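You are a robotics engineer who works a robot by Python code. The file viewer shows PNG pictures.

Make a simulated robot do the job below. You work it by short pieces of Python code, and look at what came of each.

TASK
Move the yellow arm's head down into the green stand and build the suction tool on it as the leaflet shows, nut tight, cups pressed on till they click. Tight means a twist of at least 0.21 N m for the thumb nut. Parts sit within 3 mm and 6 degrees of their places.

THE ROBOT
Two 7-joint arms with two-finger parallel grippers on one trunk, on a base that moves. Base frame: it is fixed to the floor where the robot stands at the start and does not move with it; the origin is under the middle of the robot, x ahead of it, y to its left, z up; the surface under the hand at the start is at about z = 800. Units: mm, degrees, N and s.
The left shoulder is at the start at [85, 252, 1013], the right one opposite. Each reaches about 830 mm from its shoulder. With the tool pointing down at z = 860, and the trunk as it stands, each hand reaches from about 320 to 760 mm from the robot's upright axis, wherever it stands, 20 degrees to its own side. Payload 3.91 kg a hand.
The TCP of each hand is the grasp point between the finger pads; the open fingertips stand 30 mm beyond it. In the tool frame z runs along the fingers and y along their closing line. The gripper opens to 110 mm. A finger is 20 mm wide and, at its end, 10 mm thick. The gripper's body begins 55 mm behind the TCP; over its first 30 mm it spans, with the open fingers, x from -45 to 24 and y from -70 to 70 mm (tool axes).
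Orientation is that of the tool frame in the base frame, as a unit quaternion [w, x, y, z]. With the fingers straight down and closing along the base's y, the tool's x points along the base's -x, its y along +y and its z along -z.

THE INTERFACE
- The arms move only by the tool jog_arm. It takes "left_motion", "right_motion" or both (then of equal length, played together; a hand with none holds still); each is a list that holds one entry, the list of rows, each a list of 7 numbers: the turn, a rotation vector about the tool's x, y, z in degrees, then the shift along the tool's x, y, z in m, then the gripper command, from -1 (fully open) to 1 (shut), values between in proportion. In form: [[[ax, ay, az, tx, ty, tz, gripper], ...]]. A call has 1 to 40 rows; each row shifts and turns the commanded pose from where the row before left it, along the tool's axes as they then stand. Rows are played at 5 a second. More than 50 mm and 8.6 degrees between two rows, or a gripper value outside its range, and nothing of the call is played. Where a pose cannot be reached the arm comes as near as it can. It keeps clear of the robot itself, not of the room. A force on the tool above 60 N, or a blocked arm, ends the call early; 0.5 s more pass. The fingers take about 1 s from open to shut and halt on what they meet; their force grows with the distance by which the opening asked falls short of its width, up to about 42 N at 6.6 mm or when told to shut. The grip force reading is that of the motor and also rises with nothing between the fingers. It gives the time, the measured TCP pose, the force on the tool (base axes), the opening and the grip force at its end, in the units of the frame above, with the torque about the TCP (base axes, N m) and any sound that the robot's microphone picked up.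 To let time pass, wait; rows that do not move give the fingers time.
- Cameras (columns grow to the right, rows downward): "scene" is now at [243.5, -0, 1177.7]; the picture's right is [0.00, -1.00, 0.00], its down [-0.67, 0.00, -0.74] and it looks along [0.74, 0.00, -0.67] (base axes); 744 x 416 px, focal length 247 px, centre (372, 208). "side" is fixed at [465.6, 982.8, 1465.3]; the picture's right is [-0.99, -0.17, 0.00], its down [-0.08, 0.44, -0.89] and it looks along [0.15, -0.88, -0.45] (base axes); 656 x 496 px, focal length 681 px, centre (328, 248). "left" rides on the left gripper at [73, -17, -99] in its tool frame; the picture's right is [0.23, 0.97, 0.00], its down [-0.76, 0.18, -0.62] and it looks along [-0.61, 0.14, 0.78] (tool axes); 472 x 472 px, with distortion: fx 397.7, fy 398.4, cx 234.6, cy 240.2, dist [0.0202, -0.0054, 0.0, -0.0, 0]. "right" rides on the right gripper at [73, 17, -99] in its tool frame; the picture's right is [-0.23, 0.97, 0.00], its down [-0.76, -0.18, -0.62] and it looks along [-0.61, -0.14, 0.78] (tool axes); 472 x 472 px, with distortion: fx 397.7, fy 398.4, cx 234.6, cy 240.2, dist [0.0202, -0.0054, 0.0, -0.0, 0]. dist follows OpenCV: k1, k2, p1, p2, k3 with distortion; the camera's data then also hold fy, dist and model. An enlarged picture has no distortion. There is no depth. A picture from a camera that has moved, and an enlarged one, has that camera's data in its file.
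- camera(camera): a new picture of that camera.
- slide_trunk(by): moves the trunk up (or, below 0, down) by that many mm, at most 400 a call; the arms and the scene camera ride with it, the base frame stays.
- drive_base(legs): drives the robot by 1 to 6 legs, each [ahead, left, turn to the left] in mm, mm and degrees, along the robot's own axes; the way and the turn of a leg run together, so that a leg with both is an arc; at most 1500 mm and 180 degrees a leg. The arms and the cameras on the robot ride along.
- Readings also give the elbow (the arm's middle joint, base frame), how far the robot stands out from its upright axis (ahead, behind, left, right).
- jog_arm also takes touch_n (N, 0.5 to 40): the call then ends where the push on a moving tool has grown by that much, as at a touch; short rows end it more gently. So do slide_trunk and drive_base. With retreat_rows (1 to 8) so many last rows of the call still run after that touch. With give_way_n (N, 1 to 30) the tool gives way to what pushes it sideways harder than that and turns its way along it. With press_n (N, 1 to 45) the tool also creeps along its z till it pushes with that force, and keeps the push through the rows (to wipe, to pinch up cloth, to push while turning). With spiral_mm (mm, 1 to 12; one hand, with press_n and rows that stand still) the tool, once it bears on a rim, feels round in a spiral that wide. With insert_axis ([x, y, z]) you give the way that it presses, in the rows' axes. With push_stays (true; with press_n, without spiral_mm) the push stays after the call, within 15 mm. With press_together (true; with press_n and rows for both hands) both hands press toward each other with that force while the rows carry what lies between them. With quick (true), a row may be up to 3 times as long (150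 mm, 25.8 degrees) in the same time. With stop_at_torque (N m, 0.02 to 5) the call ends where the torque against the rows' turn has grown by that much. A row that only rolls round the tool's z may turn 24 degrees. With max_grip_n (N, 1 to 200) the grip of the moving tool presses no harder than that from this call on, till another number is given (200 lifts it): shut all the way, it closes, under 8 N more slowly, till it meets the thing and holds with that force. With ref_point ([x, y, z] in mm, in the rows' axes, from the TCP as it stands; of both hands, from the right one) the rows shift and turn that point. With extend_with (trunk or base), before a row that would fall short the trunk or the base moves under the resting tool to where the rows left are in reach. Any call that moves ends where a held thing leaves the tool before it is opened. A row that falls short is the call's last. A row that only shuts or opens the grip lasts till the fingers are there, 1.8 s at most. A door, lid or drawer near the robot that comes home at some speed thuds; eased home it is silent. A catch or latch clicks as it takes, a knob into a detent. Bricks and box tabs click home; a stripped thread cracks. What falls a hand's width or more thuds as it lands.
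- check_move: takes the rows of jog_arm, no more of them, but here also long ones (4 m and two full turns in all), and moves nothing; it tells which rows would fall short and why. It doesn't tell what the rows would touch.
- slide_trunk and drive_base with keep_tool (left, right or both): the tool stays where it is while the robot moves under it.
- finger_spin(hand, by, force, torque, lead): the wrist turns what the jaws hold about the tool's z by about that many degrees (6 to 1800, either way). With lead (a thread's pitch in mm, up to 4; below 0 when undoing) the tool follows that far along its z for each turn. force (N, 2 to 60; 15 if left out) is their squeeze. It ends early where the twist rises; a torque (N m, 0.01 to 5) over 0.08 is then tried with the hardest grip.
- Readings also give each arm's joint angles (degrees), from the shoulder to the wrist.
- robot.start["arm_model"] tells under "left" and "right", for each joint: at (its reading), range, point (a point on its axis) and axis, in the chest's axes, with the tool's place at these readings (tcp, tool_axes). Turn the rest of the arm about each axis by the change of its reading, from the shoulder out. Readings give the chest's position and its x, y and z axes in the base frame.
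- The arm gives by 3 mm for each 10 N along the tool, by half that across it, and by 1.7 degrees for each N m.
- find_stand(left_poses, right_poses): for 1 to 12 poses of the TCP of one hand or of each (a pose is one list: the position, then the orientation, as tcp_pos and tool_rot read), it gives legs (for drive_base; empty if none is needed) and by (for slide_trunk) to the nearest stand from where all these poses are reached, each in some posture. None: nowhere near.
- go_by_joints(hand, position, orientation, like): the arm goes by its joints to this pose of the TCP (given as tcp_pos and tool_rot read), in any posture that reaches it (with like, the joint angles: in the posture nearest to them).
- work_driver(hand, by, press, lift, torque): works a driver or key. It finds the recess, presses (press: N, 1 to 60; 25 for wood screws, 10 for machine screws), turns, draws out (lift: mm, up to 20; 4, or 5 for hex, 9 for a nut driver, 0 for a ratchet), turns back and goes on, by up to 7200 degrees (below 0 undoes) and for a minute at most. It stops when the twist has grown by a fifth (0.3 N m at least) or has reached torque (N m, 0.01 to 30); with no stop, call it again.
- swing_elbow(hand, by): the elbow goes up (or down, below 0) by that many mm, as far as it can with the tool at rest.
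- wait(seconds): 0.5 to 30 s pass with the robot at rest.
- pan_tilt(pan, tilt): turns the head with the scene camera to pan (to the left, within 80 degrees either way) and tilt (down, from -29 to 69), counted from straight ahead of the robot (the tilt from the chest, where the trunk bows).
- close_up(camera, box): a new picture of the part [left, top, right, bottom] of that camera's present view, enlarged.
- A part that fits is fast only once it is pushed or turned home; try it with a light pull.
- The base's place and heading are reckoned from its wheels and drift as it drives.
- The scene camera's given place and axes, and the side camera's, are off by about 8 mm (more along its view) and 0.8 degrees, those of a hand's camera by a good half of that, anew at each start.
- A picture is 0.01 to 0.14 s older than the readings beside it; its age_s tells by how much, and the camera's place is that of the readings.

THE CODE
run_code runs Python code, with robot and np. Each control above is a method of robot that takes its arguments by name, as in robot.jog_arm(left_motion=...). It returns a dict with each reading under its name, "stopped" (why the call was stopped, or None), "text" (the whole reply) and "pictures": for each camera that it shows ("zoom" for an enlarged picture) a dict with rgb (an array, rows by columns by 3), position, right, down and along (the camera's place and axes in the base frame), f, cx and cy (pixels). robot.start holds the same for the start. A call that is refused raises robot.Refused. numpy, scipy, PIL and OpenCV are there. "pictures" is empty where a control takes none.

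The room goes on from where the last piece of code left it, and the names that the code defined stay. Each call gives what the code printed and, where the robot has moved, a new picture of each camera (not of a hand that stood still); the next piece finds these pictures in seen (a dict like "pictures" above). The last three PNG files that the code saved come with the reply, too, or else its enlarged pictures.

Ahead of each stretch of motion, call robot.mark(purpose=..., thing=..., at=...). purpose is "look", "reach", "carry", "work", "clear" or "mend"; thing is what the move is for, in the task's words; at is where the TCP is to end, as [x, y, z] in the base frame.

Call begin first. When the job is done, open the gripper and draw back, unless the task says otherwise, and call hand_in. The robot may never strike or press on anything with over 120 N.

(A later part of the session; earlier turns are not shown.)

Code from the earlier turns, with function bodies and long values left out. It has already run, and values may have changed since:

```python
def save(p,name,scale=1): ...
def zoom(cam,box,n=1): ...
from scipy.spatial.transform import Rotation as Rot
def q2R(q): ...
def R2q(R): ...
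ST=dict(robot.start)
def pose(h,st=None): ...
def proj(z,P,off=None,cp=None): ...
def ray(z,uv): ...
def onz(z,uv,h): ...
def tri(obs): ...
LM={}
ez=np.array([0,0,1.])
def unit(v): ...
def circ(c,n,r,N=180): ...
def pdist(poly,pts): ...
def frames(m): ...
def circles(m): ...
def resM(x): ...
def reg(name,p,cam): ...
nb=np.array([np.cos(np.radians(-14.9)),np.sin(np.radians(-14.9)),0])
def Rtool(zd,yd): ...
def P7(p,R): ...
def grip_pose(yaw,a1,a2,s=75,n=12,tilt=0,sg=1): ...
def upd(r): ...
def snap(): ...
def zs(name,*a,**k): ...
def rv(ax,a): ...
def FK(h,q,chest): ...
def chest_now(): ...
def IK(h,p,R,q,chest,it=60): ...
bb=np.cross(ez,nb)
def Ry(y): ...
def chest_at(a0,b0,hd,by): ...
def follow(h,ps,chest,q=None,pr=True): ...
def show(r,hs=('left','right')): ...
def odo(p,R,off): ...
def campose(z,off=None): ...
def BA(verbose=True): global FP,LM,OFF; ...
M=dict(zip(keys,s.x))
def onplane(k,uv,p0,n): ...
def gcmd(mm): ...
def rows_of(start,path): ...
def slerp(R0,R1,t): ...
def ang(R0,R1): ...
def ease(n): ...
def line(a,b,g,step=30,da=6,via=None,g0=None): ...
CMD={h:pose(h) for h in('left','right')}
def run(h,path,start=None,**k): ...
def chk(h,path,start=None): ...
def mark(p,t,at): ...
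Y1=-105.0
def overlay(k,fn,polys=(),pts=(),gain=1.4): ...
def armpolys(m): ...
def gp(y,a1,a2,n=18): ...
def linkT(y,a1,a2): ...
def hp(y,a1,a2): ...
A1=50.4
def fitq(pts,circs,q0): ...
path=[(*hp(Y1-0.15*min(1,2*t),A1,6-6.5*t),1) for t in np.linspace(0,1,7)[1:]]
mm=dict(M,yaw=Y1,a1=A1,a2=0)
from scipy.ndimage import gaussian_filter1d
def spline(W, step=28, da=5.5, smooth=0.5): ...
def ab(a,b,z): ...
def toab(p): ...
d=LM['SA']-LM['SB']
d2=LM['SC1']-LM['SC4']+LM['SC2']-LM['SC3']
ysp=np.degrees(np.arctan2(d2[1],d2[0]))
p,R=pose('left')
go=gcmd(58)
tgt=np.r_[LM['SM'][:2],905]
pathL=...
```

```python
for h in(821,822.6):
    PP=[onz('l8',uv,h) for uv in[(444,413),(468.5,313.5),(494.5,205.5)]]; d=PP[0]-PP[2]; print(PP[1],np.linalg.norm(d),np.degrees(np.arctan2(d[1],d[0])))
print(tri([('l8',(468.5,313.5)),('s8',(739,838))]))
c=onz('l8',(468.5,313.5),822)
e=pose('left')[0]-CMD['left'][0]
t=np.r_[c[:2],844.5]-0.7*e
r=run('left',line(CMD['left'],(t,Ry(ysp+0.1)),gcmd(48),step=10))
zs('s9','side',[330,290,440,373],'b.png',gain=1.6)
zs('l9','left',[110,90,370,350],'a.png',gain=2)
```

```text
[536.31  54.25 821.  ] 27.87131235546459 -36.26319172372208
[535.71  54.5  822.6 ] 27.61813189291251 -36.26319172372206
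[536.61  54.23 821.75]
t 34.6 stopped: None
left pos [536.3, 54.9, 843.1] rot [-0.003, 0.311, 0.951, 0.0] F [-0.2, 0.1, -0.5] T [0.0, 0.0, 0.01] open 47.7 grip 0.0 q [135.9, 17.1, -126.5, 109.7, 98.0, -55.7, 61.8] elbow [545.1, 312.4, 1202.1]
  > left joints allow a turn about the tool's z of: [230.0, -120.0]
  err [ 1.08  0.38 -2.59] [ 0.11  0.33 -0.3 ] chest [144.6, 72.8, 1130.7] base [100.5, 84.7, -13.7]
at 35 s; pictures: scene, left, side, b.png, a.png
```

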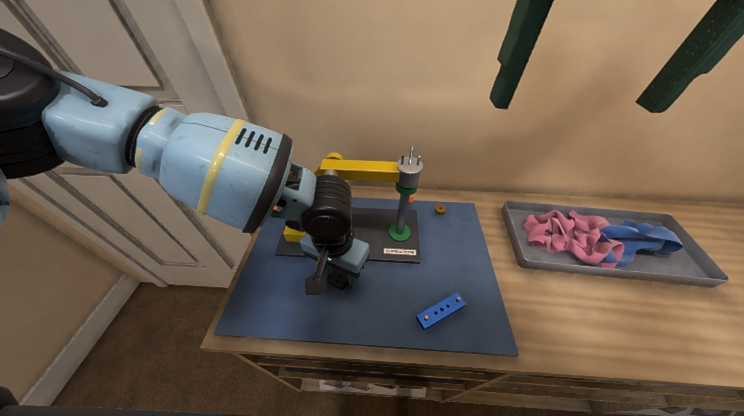

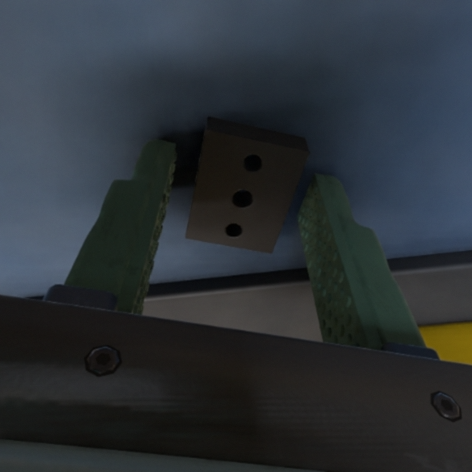

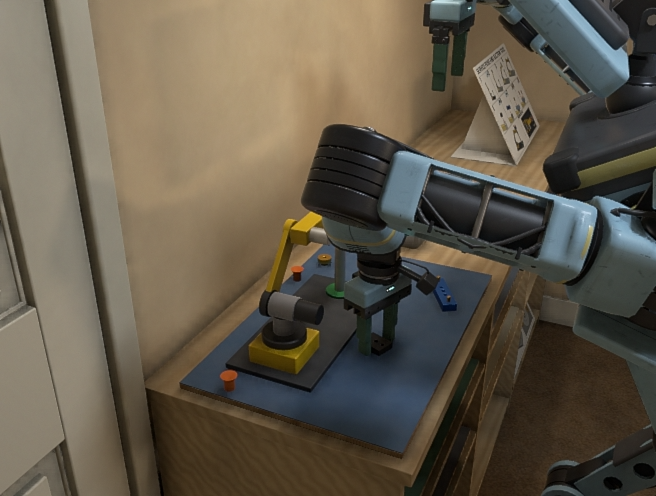

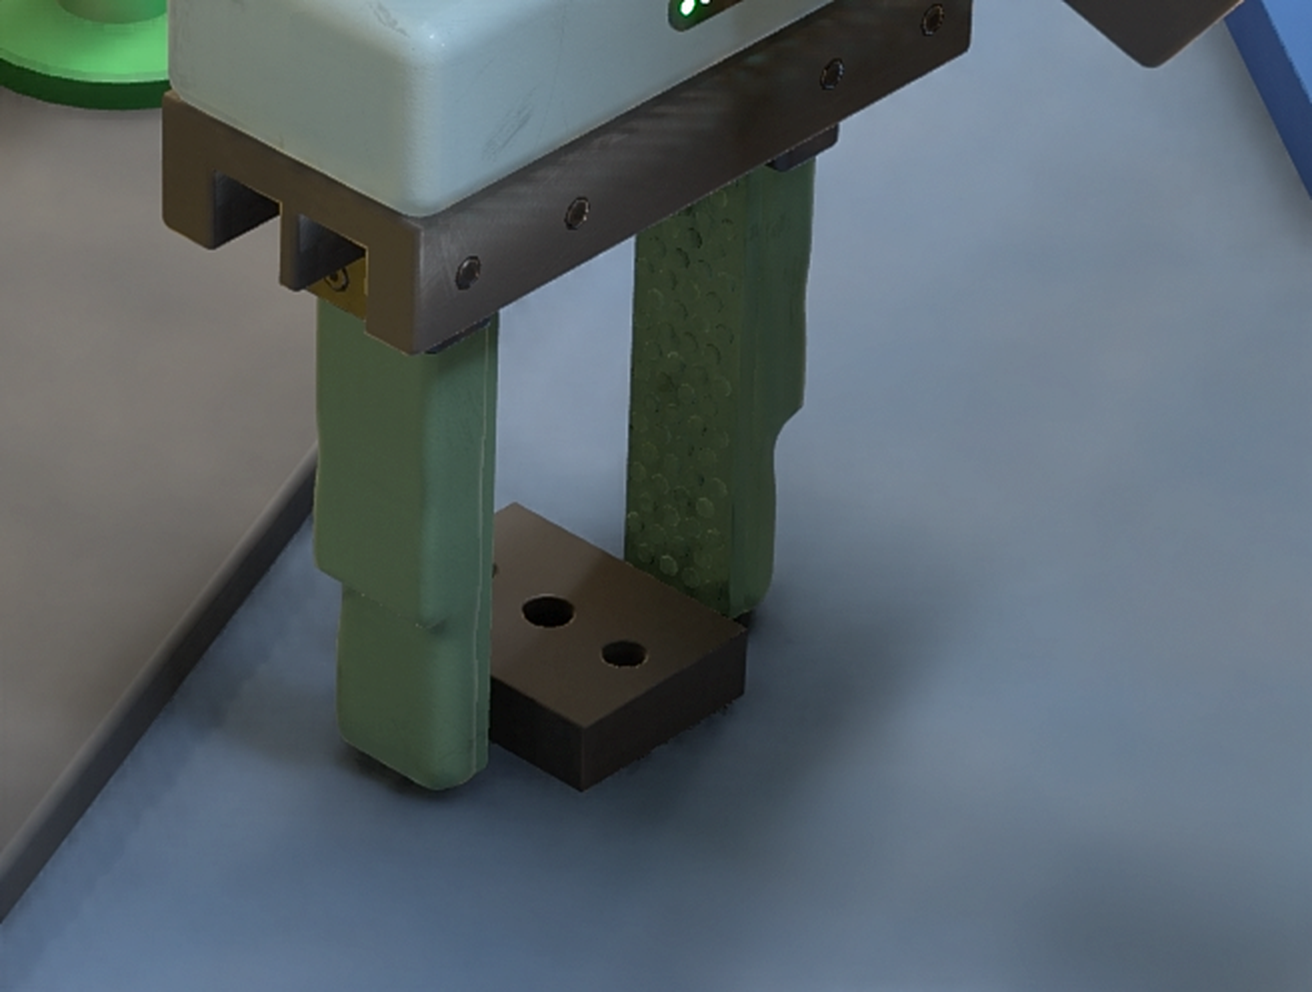

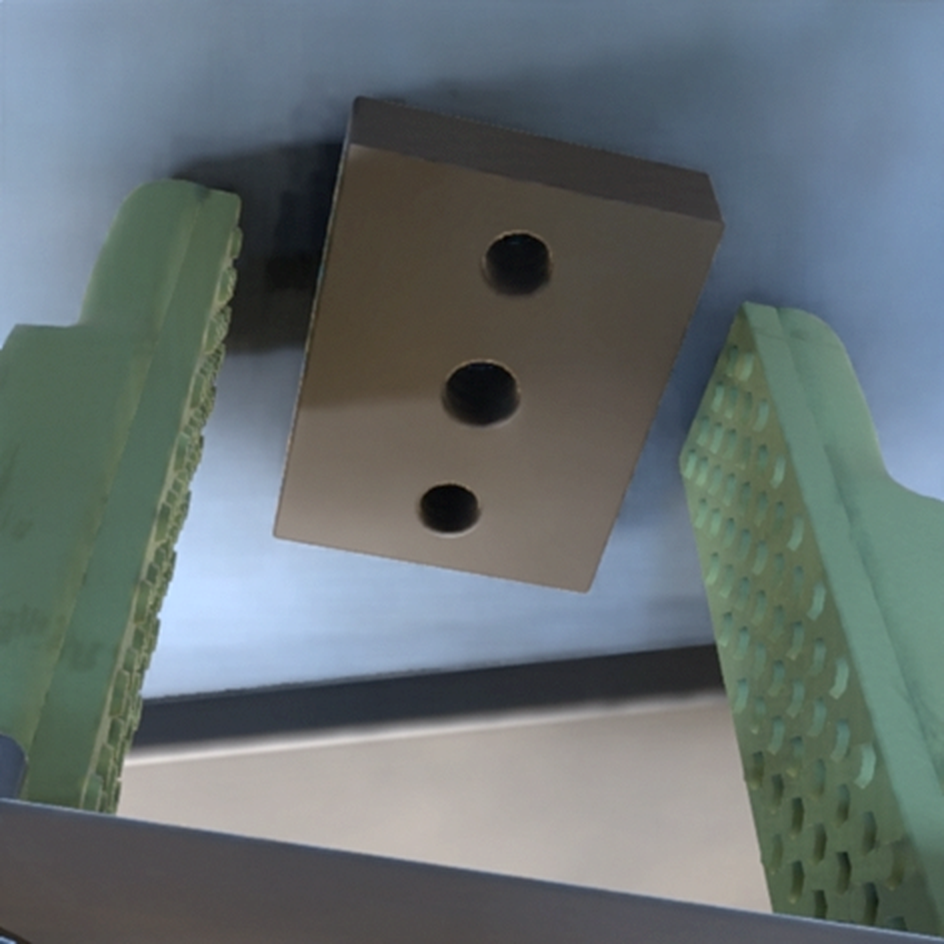

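```python
r=run('left',[(*CMD['left'],1)],max_grip_n=30)
zs('l10','left',[110,90,370,350],'a.png',gain=2)
STUD=np.r_[LM['STAND'][:2],1060.]; sa=toab(STUD); print(sa)
mark('carry','black spacer',np.r_[STUD[:2],1054])
p,R=CMD['left']
path=spline([(p,R,1),(p+[0,0,50],R,1),(ab(505,185,1020),Ry(-62),1),(ab(560,165,1095),Ry(-85),1),(ab(sa[0],sa[1]+55,1103),Ry(-105),1)],smooth=0.9)
if 30<ST['left_opening']<36:
    r=run('left',path)
    zs('l11','left',[110,90,370,350],'b.png',gain=1.3)
    zs('c11','scene',[340,95,474,195],'c.png')
```

```text
t 36.0 stopped: None
left pos [536.2, 55.0, 843.2] rot [-0.003, 0.311, 0.951, 0.0] F [1.5, 0.2, -0.4] T [-0.03, -0.05, 0.03] open 33.7 grip 24.6 q [135.9, 17.1, -126.5, 109.7, 98.0, -55.7, 61.8] elbow [545.1, 312.4, 1202.1]
  > left_mean force: [-0.02, -0.18, 0.12]
  > right_mean force: [-0.04, -0.04, 0.08]
  > left joints allow a turn about the tool's z of: [230.0, -120.0]
  err [ 0.98  0.48 -2.49] [ 0.11  0.33 -0.3 ] chest [144.6, 72.8, 1130.7] base [100.4, 84.7, -13.7]
[ 624.07   68.84 1060.  ]
t 39.5 stopped: None
left pos [633.9, -41.9, 1102.2] rot [-0.004, 0.793, 0.609, 0.0] F [0.6, -0.4, -0.6] T [0.04, -0.01, 0.01] open 33.7 grip 24.7 q [143.7, 4.8, -100.9, 64.8, 116.7, -93.8, -32.9] elbow [515.2, 241.1, 1261.9]
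  > left joints allow a turn about the tool's z of: [140.0, -220.0]
  err [-1.03 -1.11 -0.8 ] [0.36 0.28 0.05] chest [144.7, 72.8, 1130.3] base [100.5, 84.7, -13.7]
at 39 s; pictures: scene, left, side, a.png, b.png, c.png
```

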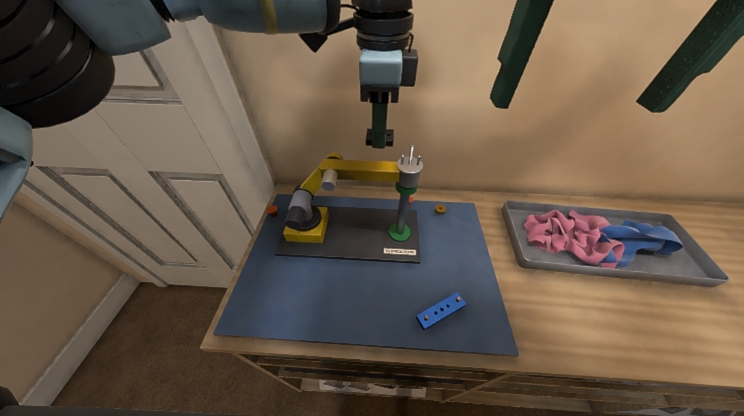

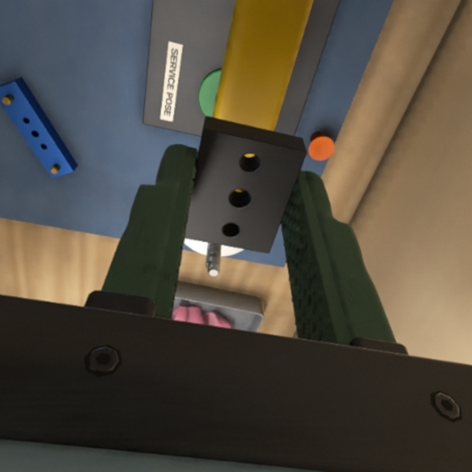

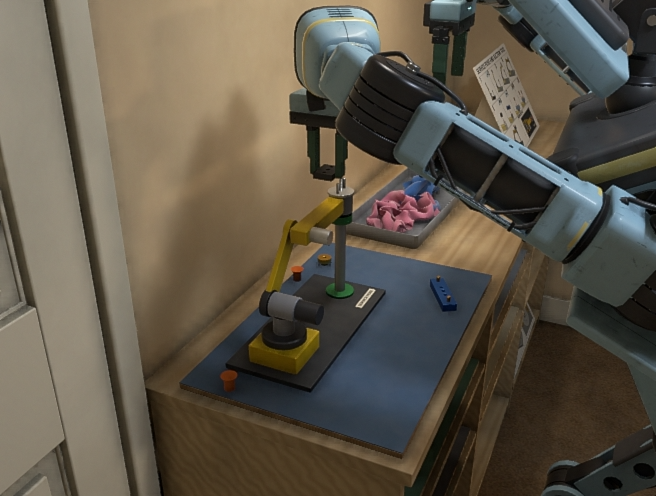

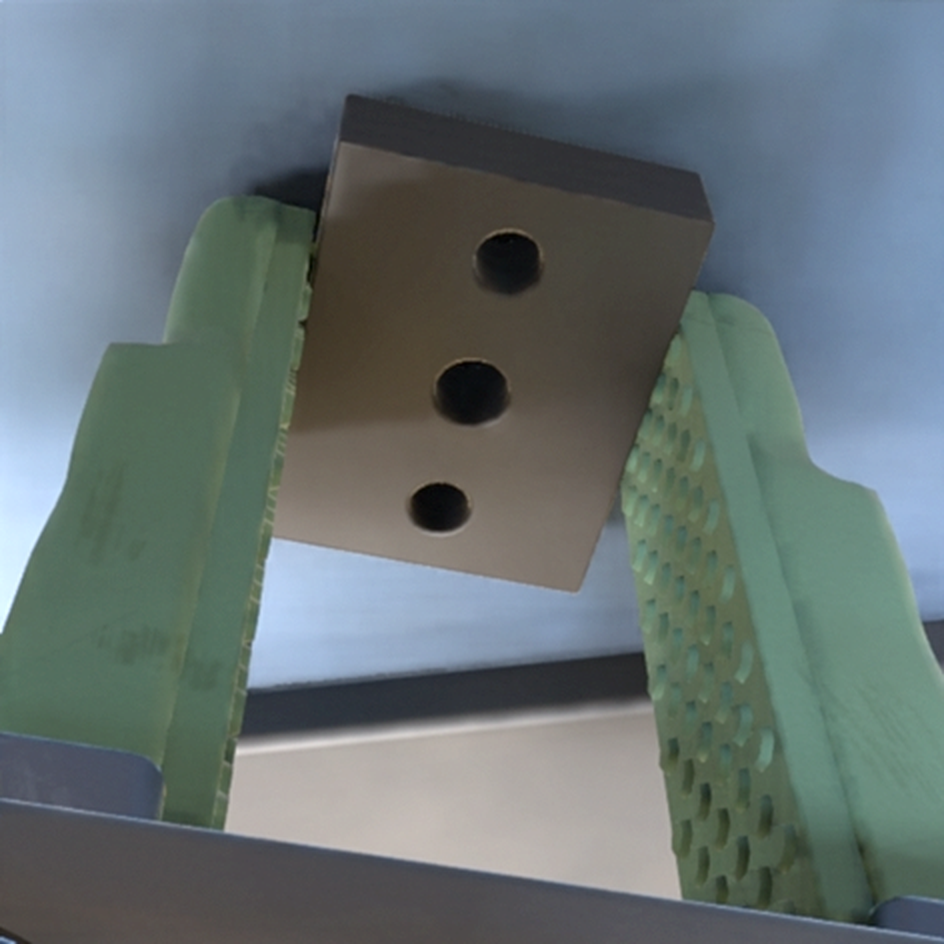

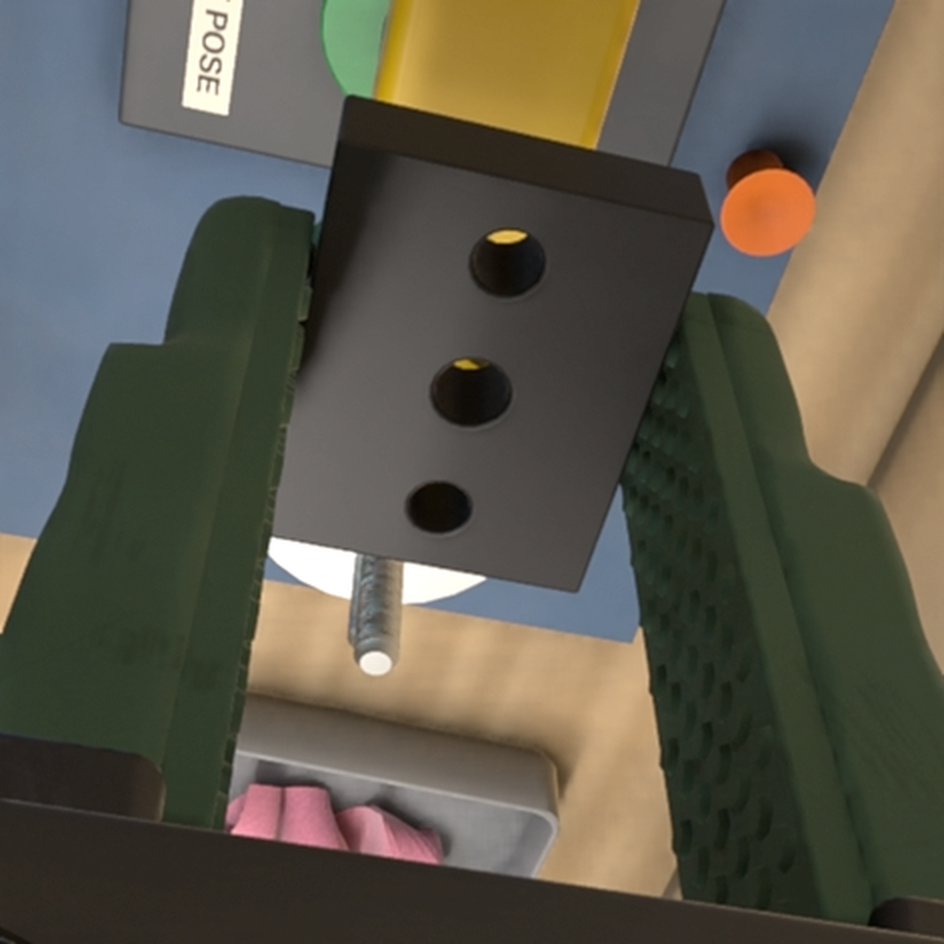

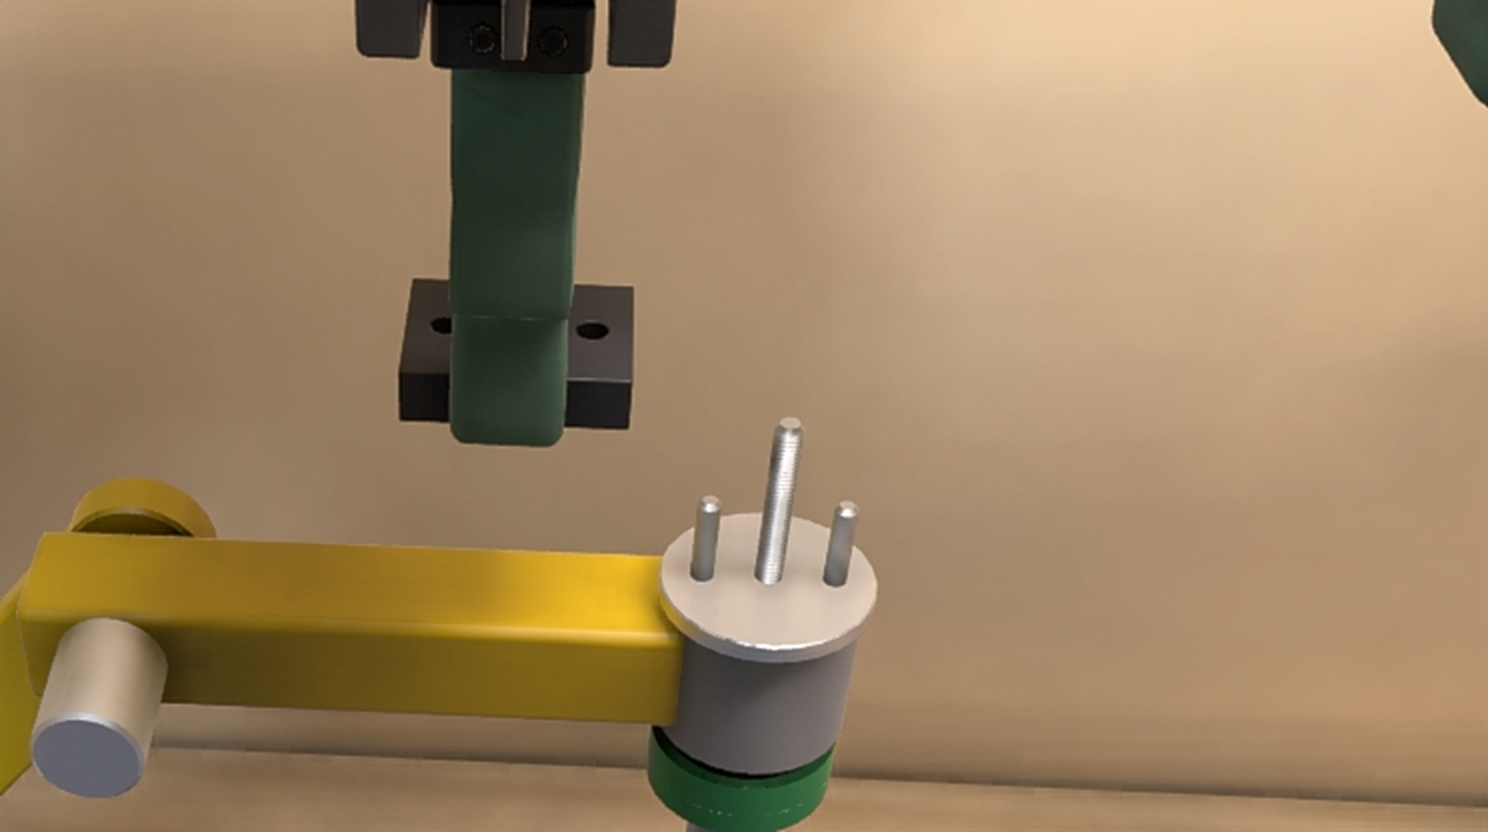

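```python
zs('s11','side',[285,140,395,223],'a.png')
p,R=pose('left')
st=tri([('l11',(375.5,662.5)),('c11',(790,424))]); print('stud',st,toab(st),proj('l11',st),proj('c11',st),proj('s11',st))
ha=tri([('l11',(439,507.5)),('c11',(592,330))]); print('holeA',toab(ha),R.T@(ha-p),proj('l11',ha),proj('c11',ha))
c1=tri([('l11',(578,592)),('c11',(634,287))]); c2=tri([('l11',(713,224)),('c11',(413,279))]); print(R.T@(c1-p),R.T@(c2-p))
zt=(R.T@(ha-p))[2]
for uv in[(439,507.5),(471,393),(508,263)]:
    h=onplane('l11',uv,p+R[:,2]*zt,R[:,2]); print(R.T@(h-p),toab(h),proj('s11',h))
print([toab(onz('c11',uv,st[2]-18.8)) for uv in[(710,500),(848,505)]])
```

```text
stud [ 619.46  -93.78 1061.25] [ 622.75   68.66 1061.25] [375.63 663.2 ] [789.67 424.34] [680.84 357.69]
holeA [ 622.5   108.52 1080.55] [-14.09  -0.7   21.59] [439.05 507.81] [591.88 330.11]
[-21.96  15.92  21.88] [21.16 15.74 21.81]
[-14.06  -0.72  21.59] [ 622.49  108.56 1080.55] [568.21 316.17]
[-0.27 -0.68 21.59] [ 622.54  122.34 1080.62] [526.16 347.05]
[13.56 -0.59 21.59] [ 622.64  136.18 1080.68] [482.67 378.64]
[array([ 623.  ,   82.46, 1042.45]), array([ 623.18,   54.51, 1042.45])]
at 39 s; pictures: a.png
```

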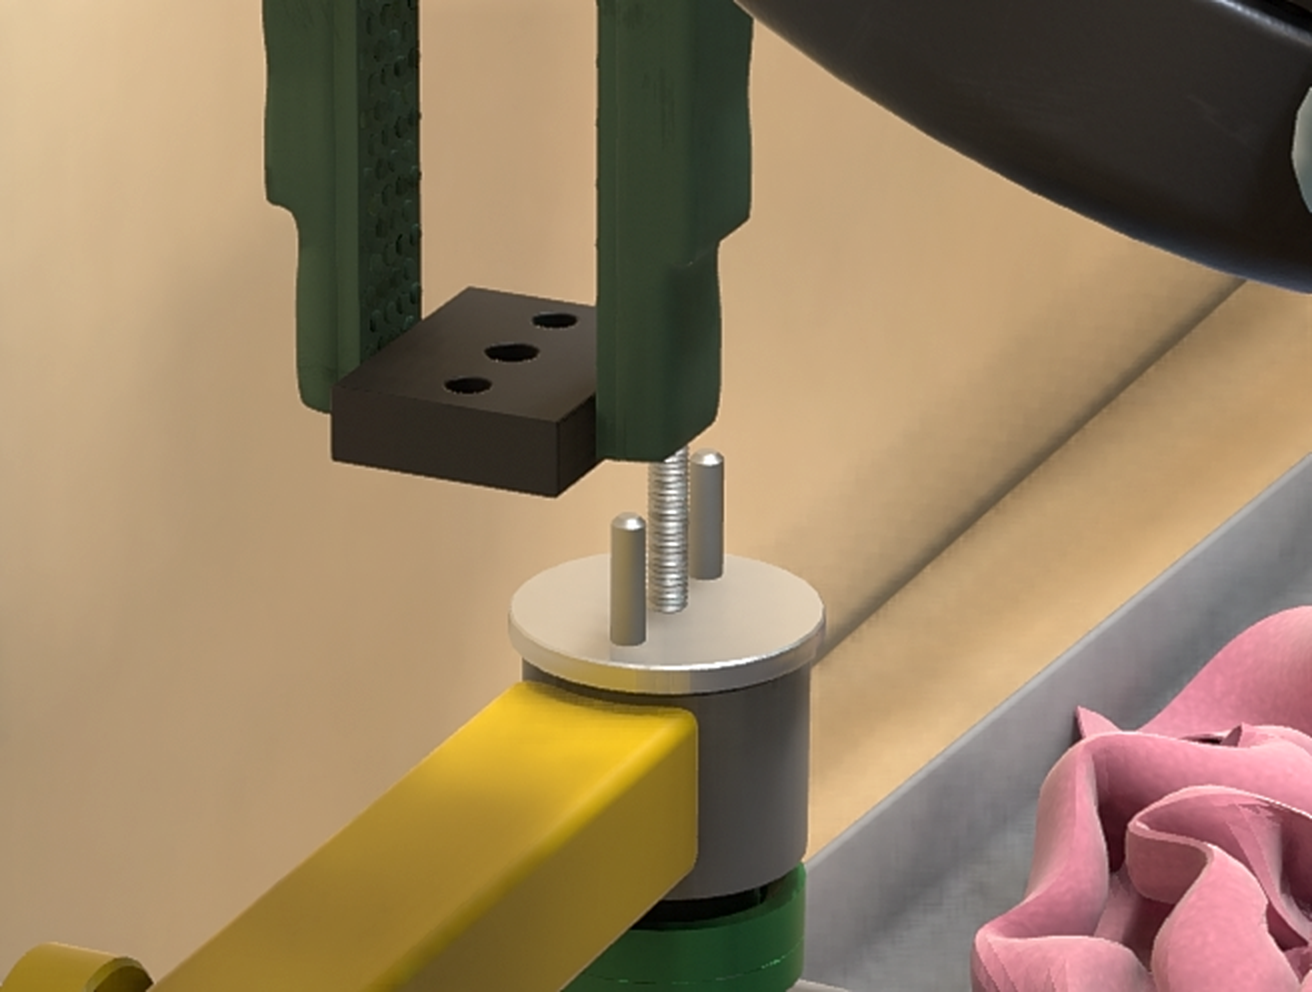

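```python
STUD=st.copy(); HOLE=np.array([-0.27,-0.68,21.6])
p,R=CMD['left']
r=run('left',line((p,R),(p+ab(0,-53.7,-6),R),1,step=11,via=[p+ab(0,-45,0)]))
p,R=pose('left'); print('hole bottom - stud',toab(p+R@(HOLE+[0,0,10.4])-STUD))
zs('s12','side',[285,140,395,223],'a.png')
zs('c12','scene',[350,115,474,185],'b.png')
```

```text
t 40.8 stopped: None
left pos [621.3, -93.6, 1095.4] rot [-0.001, 0.796, 0.606, -0.003] F [0.8, 0.3, 0.3] T [0.01, -0.01, 0.01] open 33.7 grip 25.1 q [142.5, -4.4, -100.9, 55.4, 117.4, -93.8, -33.4] elbow [504.6, 189.0, 1250.3]
  > left joints allow a turn about the tool's z of: [140.0, -210.0]
  err [ 0.18 -0.92 -1.6 ] [-0.12  0.34 -0.44] chest [144.8, 72.7, 1130.2] base [100.5, 84.7, -13.7]
hole bottom - stud [0.88 0.27 2.16]
at 41 s; pictures: scene, left, side, a.png, b.png
```

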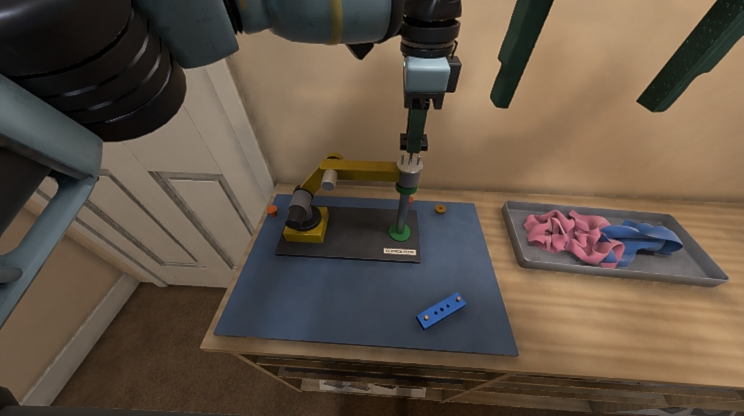

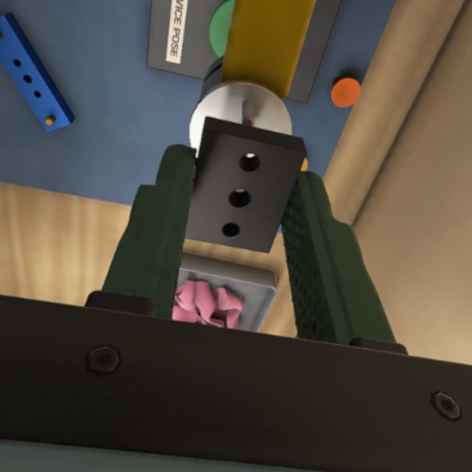

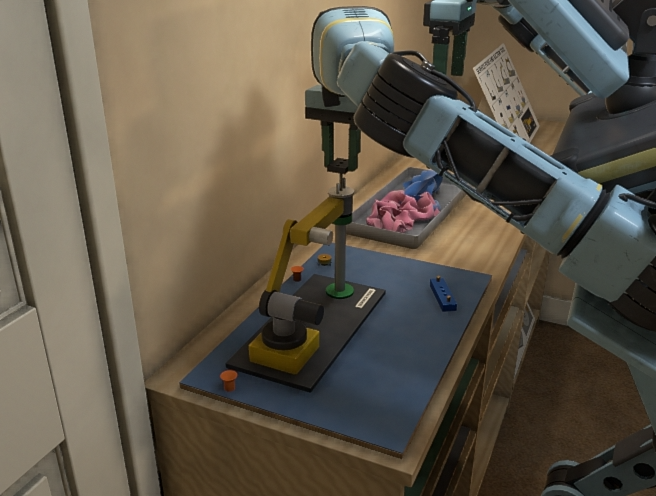

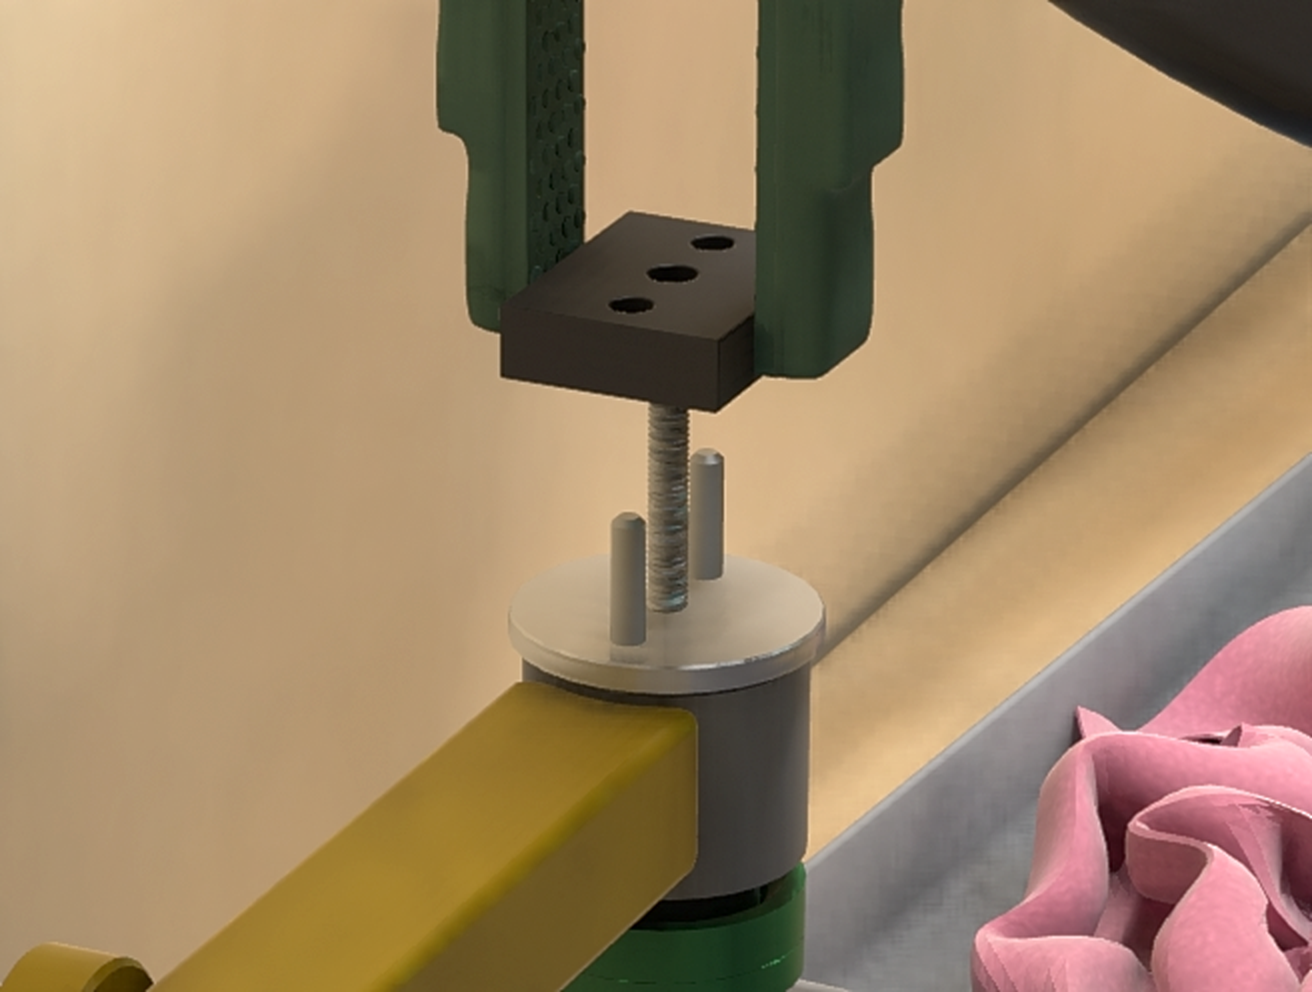

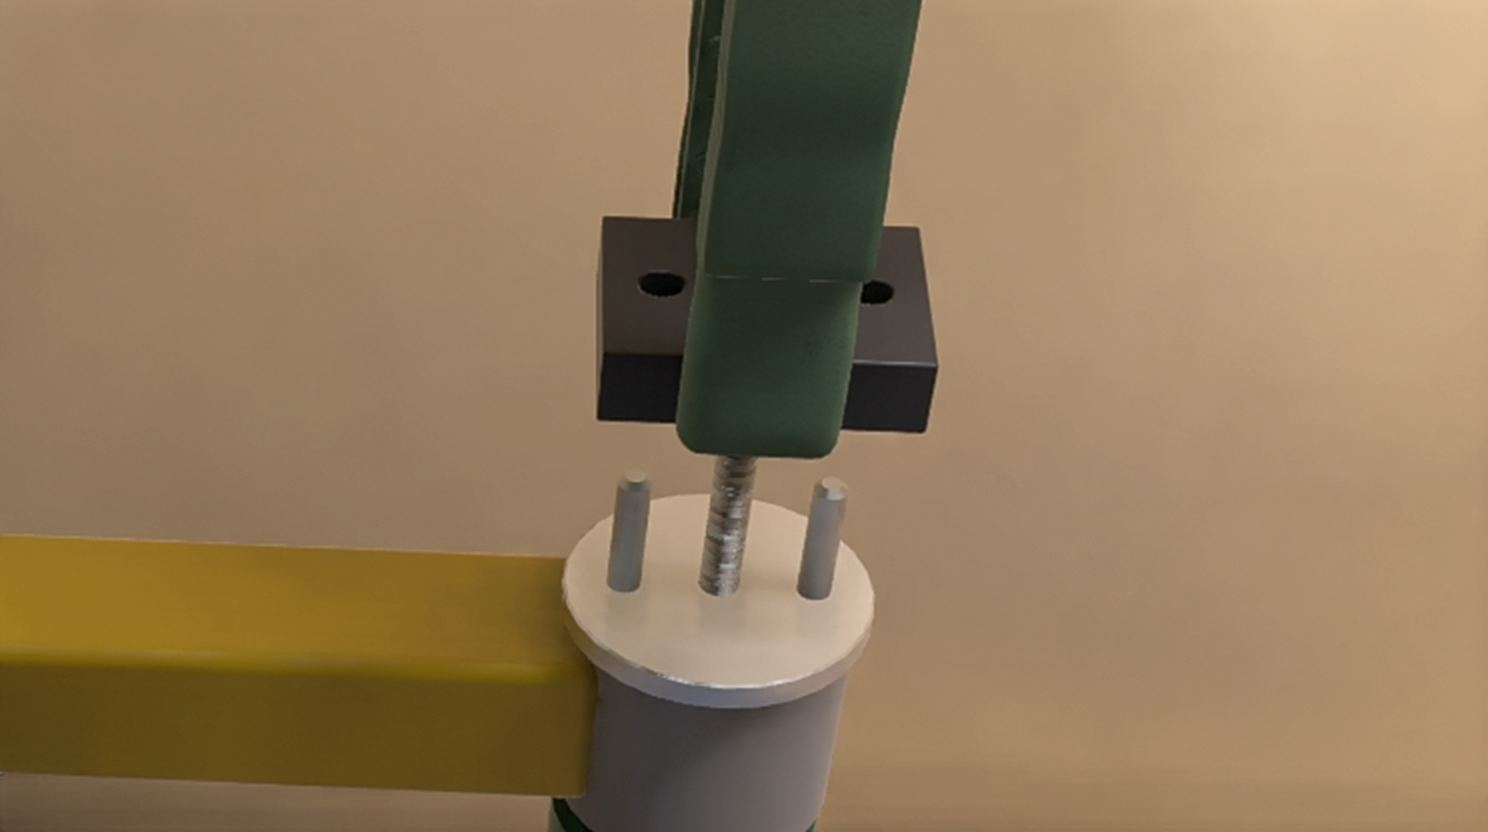

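```python
p,R=CMD['left']
r=run('left',[(p+ab(-0.2,0,-42.5*t),R,1) for t in np.linspace(0,1,13)[1:]],touch_n=7)
zs('s13','side',[285,160,395,243],'a.png')
zs('c13','scene',[350,130,474,200],'b.png')
```

```text
t 43.6 stopped: None
left pos [620.4, -93.1, 1055.7] rot [-0.001, 0.796, 0.606, -0.003] F [-0.5, -0.9, 4.7] T [0.04, 0.01, 0.01] open 33.7 grip 25.3 q [139.1, -2.8, -101.6, 60.1, 114.7, -90.0, -31.0] elbow [512.3, 194.7, 1234.2]
  > left joints allow a turn about the tool's z of: [140.0, -210.0]
  err [-0.53 -0.47  1.2 ] [-0.12  0.34 -0.44] chest [144.2, 72.9, 1130.2] base [100.4, 84.7, -13.7]
at 44 s; pictures: scene, left, side, a.png, b.png
```

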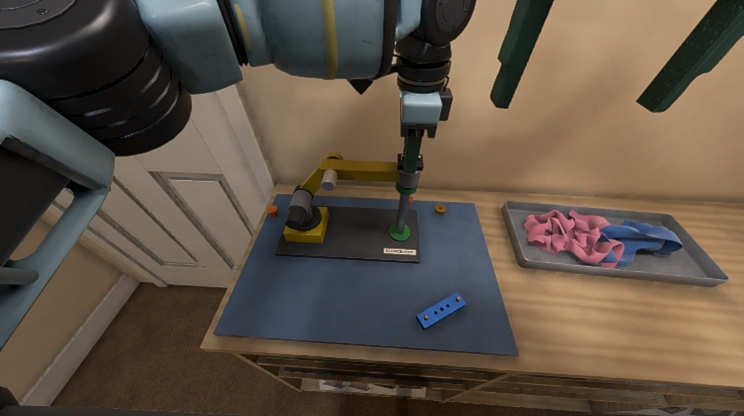

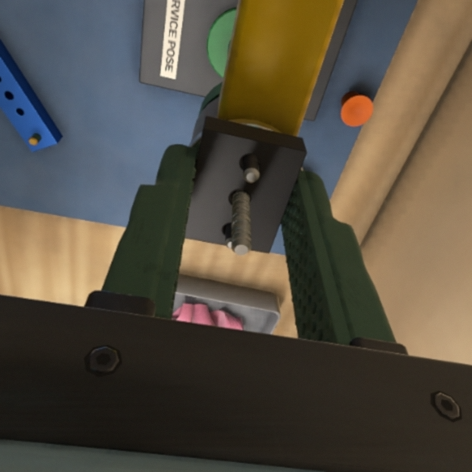

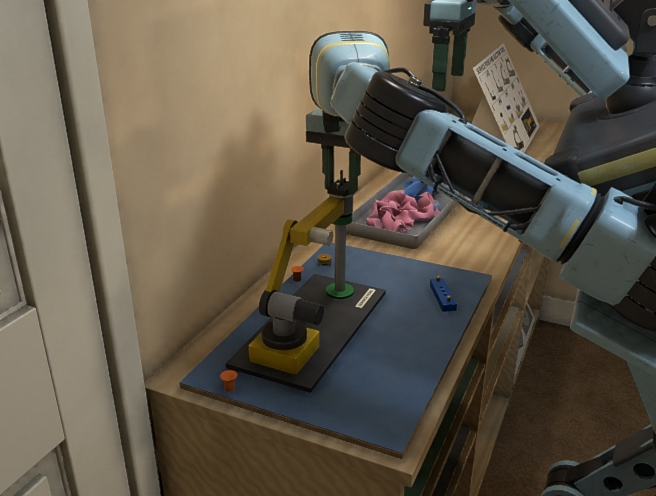

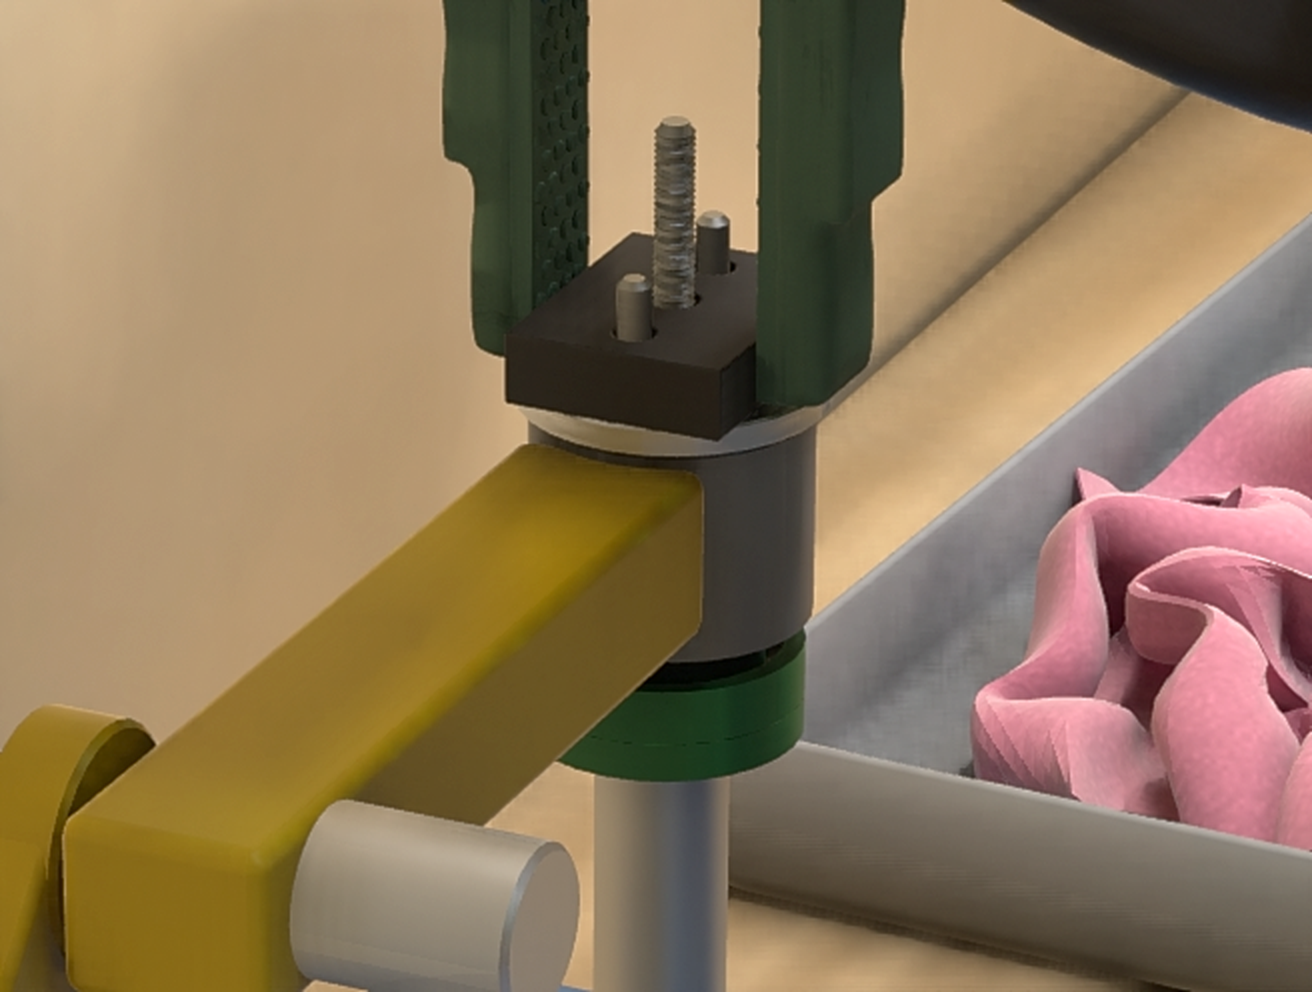

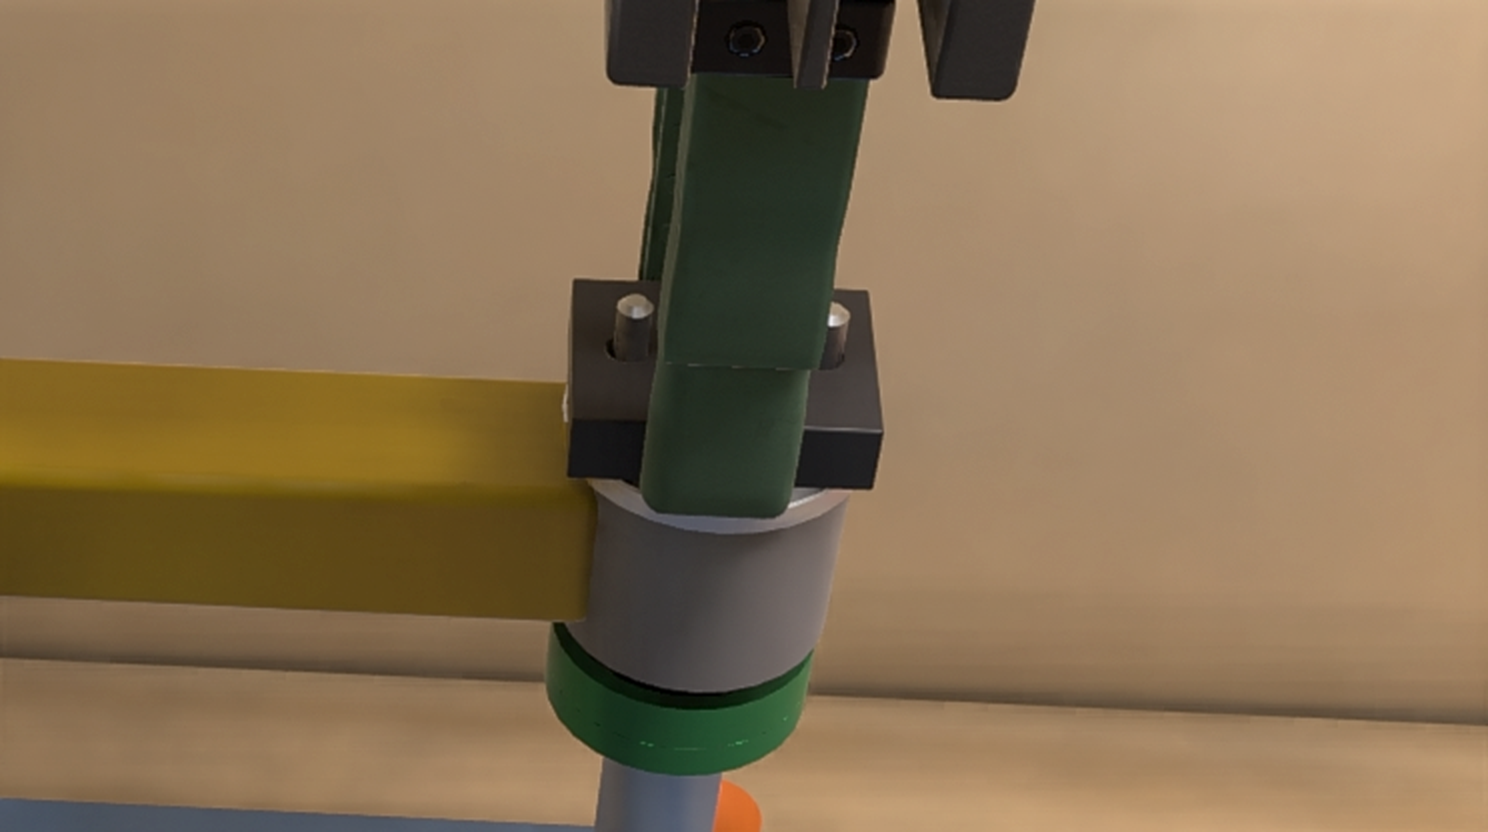

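```python
go=gcmd(48); p,R=CMD['left']; cl=toab(LM['CUPL']); print(cl)
tgt=np.r_[LM['CUPL'][:2],915]
pathL=spline([(p,R,go),(p+[0,0,58],R,go),(ab(640,230,1105),R,go),(ab(662,375,1040),R,go),(tgt+[0,0,45],R,go),(tgt,R,go)],smooth=0.6)
chk('left',pathL+[(tgt-[0,0,70],R,1)])
mark('clear','black spacer',tgt)
r=run('left',[(p,R,go)])
r=run('left',pathL)
```

```text
[665.19 384.95 835.4 ]
every row is in reach
t 44.8 stopped: None
left pos [620.8, -93.1, 1055.6] rot [-0.002, 0.796, 0.606, -0.003] F [-0.6, -0.4, -0.2] T [-0.01, -0.03, -0.03] open 48.8 grip 0.1 q [139.0, -2.8, -101.5, 60.2, 114.6, -90.1, -30.9] elbow [512.3, 194.7, 1234.2]
  > left_mean force: [0.15, 0.11, -0.1]
  > right_mean force: [-0.21, 0.22, -0.01]
  > left joints allow a turn about the tool's z of: [140.0, -210.0]
  err [-0.13 -0.47  1.1 ] [-0.03  0.41 -0.44] chest [144.7, 72.8, 1130.2] base [100.4, 84.7, -13.7]
t 49.0 stopped: None
left pos [741.6, 198.2, 912.9] rot [-0.001, 0.796, 0.606, -0.004] F [0.2, -0.3, -0.6] T [0.0, 0.0, -0.02] open 48.8 grip 0.0 q [128.2, 36.8, -110.5, 78.1, 101.5, -78.0, -53.2] elbow [534.9, 419.5, 1162.4]
  > left joints allow a turn about the tool's z of: [120.0, -230.0]
  err [-0.21 -2.77 -2.1 ] [-0.19  0.43 -0.44] chest [145.4, 72.2, 1132.1] base [100.4, 84.7, -13.7]
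at 49 s; pictures: scene, left, side
```

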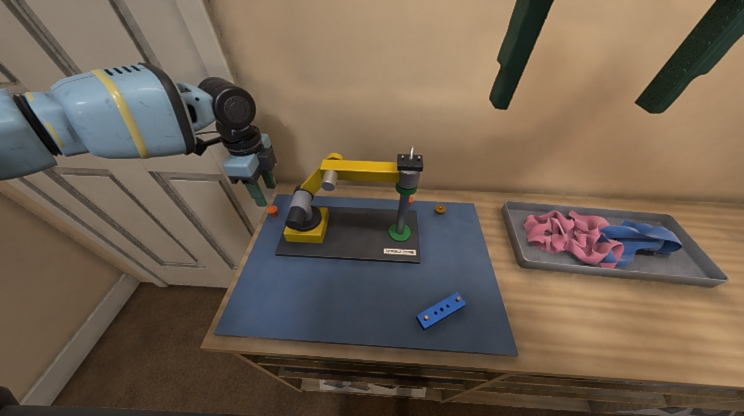

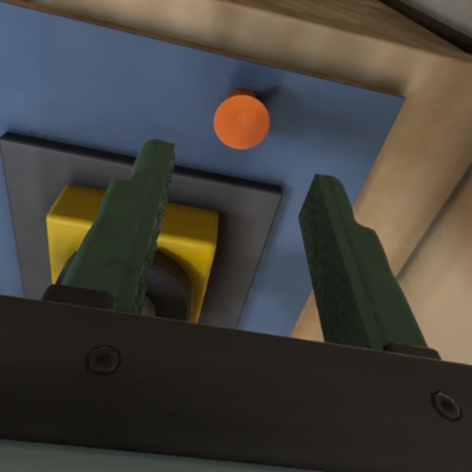

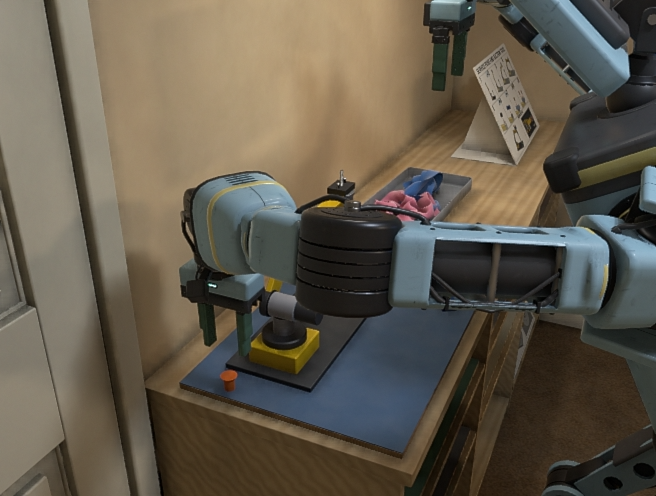

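```python
d=LM['NR']-LM['NL']; yb=np.degrees(np.arctan2(d[1],d[0])); print(yb)
CMD['right']=pose('right'); p,R=CMD['right']; go=gcmd(52)
tgt=np.r_[LM['BM'][:2],900]
pathR=spline([(p,R,go),(tgt+[0,0,50],Ry(yb),go),(tgt,Ry(yb),go)],step=30,da=6)
chk('right',pathR+[(tgt-[0,0,56],Ry(yb),1),(ab(500,30,1080),Ry(-95),1),(ab(580,69,1105),Ry(-105),1),(ab(624,69,1100),Ry(-105),1),(ab(624,69,1065),Ry(-105),1)])
mark('reach','blue bar',np.r_[LM['BM'][:2],845])
r=run('right',pathR)
zs('r14','right',[90,0,380,290],'a.png'); overlay('r14','a.png',[],[LM[k] for k in('BL','BM','BR','BC1','BC2','BC3','NL','NR')],gain=1.4)
```

```text
-74.09531780863088
every row is in reach
t 51.8 stopped: None
right pos [433.5, -121.7, 898.3] rot [-0.001, 0.602, 0.798, 0.0] F [0.5, -0.3, -0.5] T [-0.02, 0.0, 0.0] open 52.5 grip 0.1 q [126.8, 35.4, -105.5, 127.8, -90.7, 77.5, -28.0] elbow [344.0, -407.5, 1158.2]
  > right joints allow a turn about the tool's z of: [200.0, -140.0]
  err [ 1.8   0.28 -1.7 ] [0.07 0.09 0.03] chest [145.7, 72.1, 1129.6] base [100.4, 84.7, -13.7]
at 52 s; pictures: scene, right, side, a.png
```

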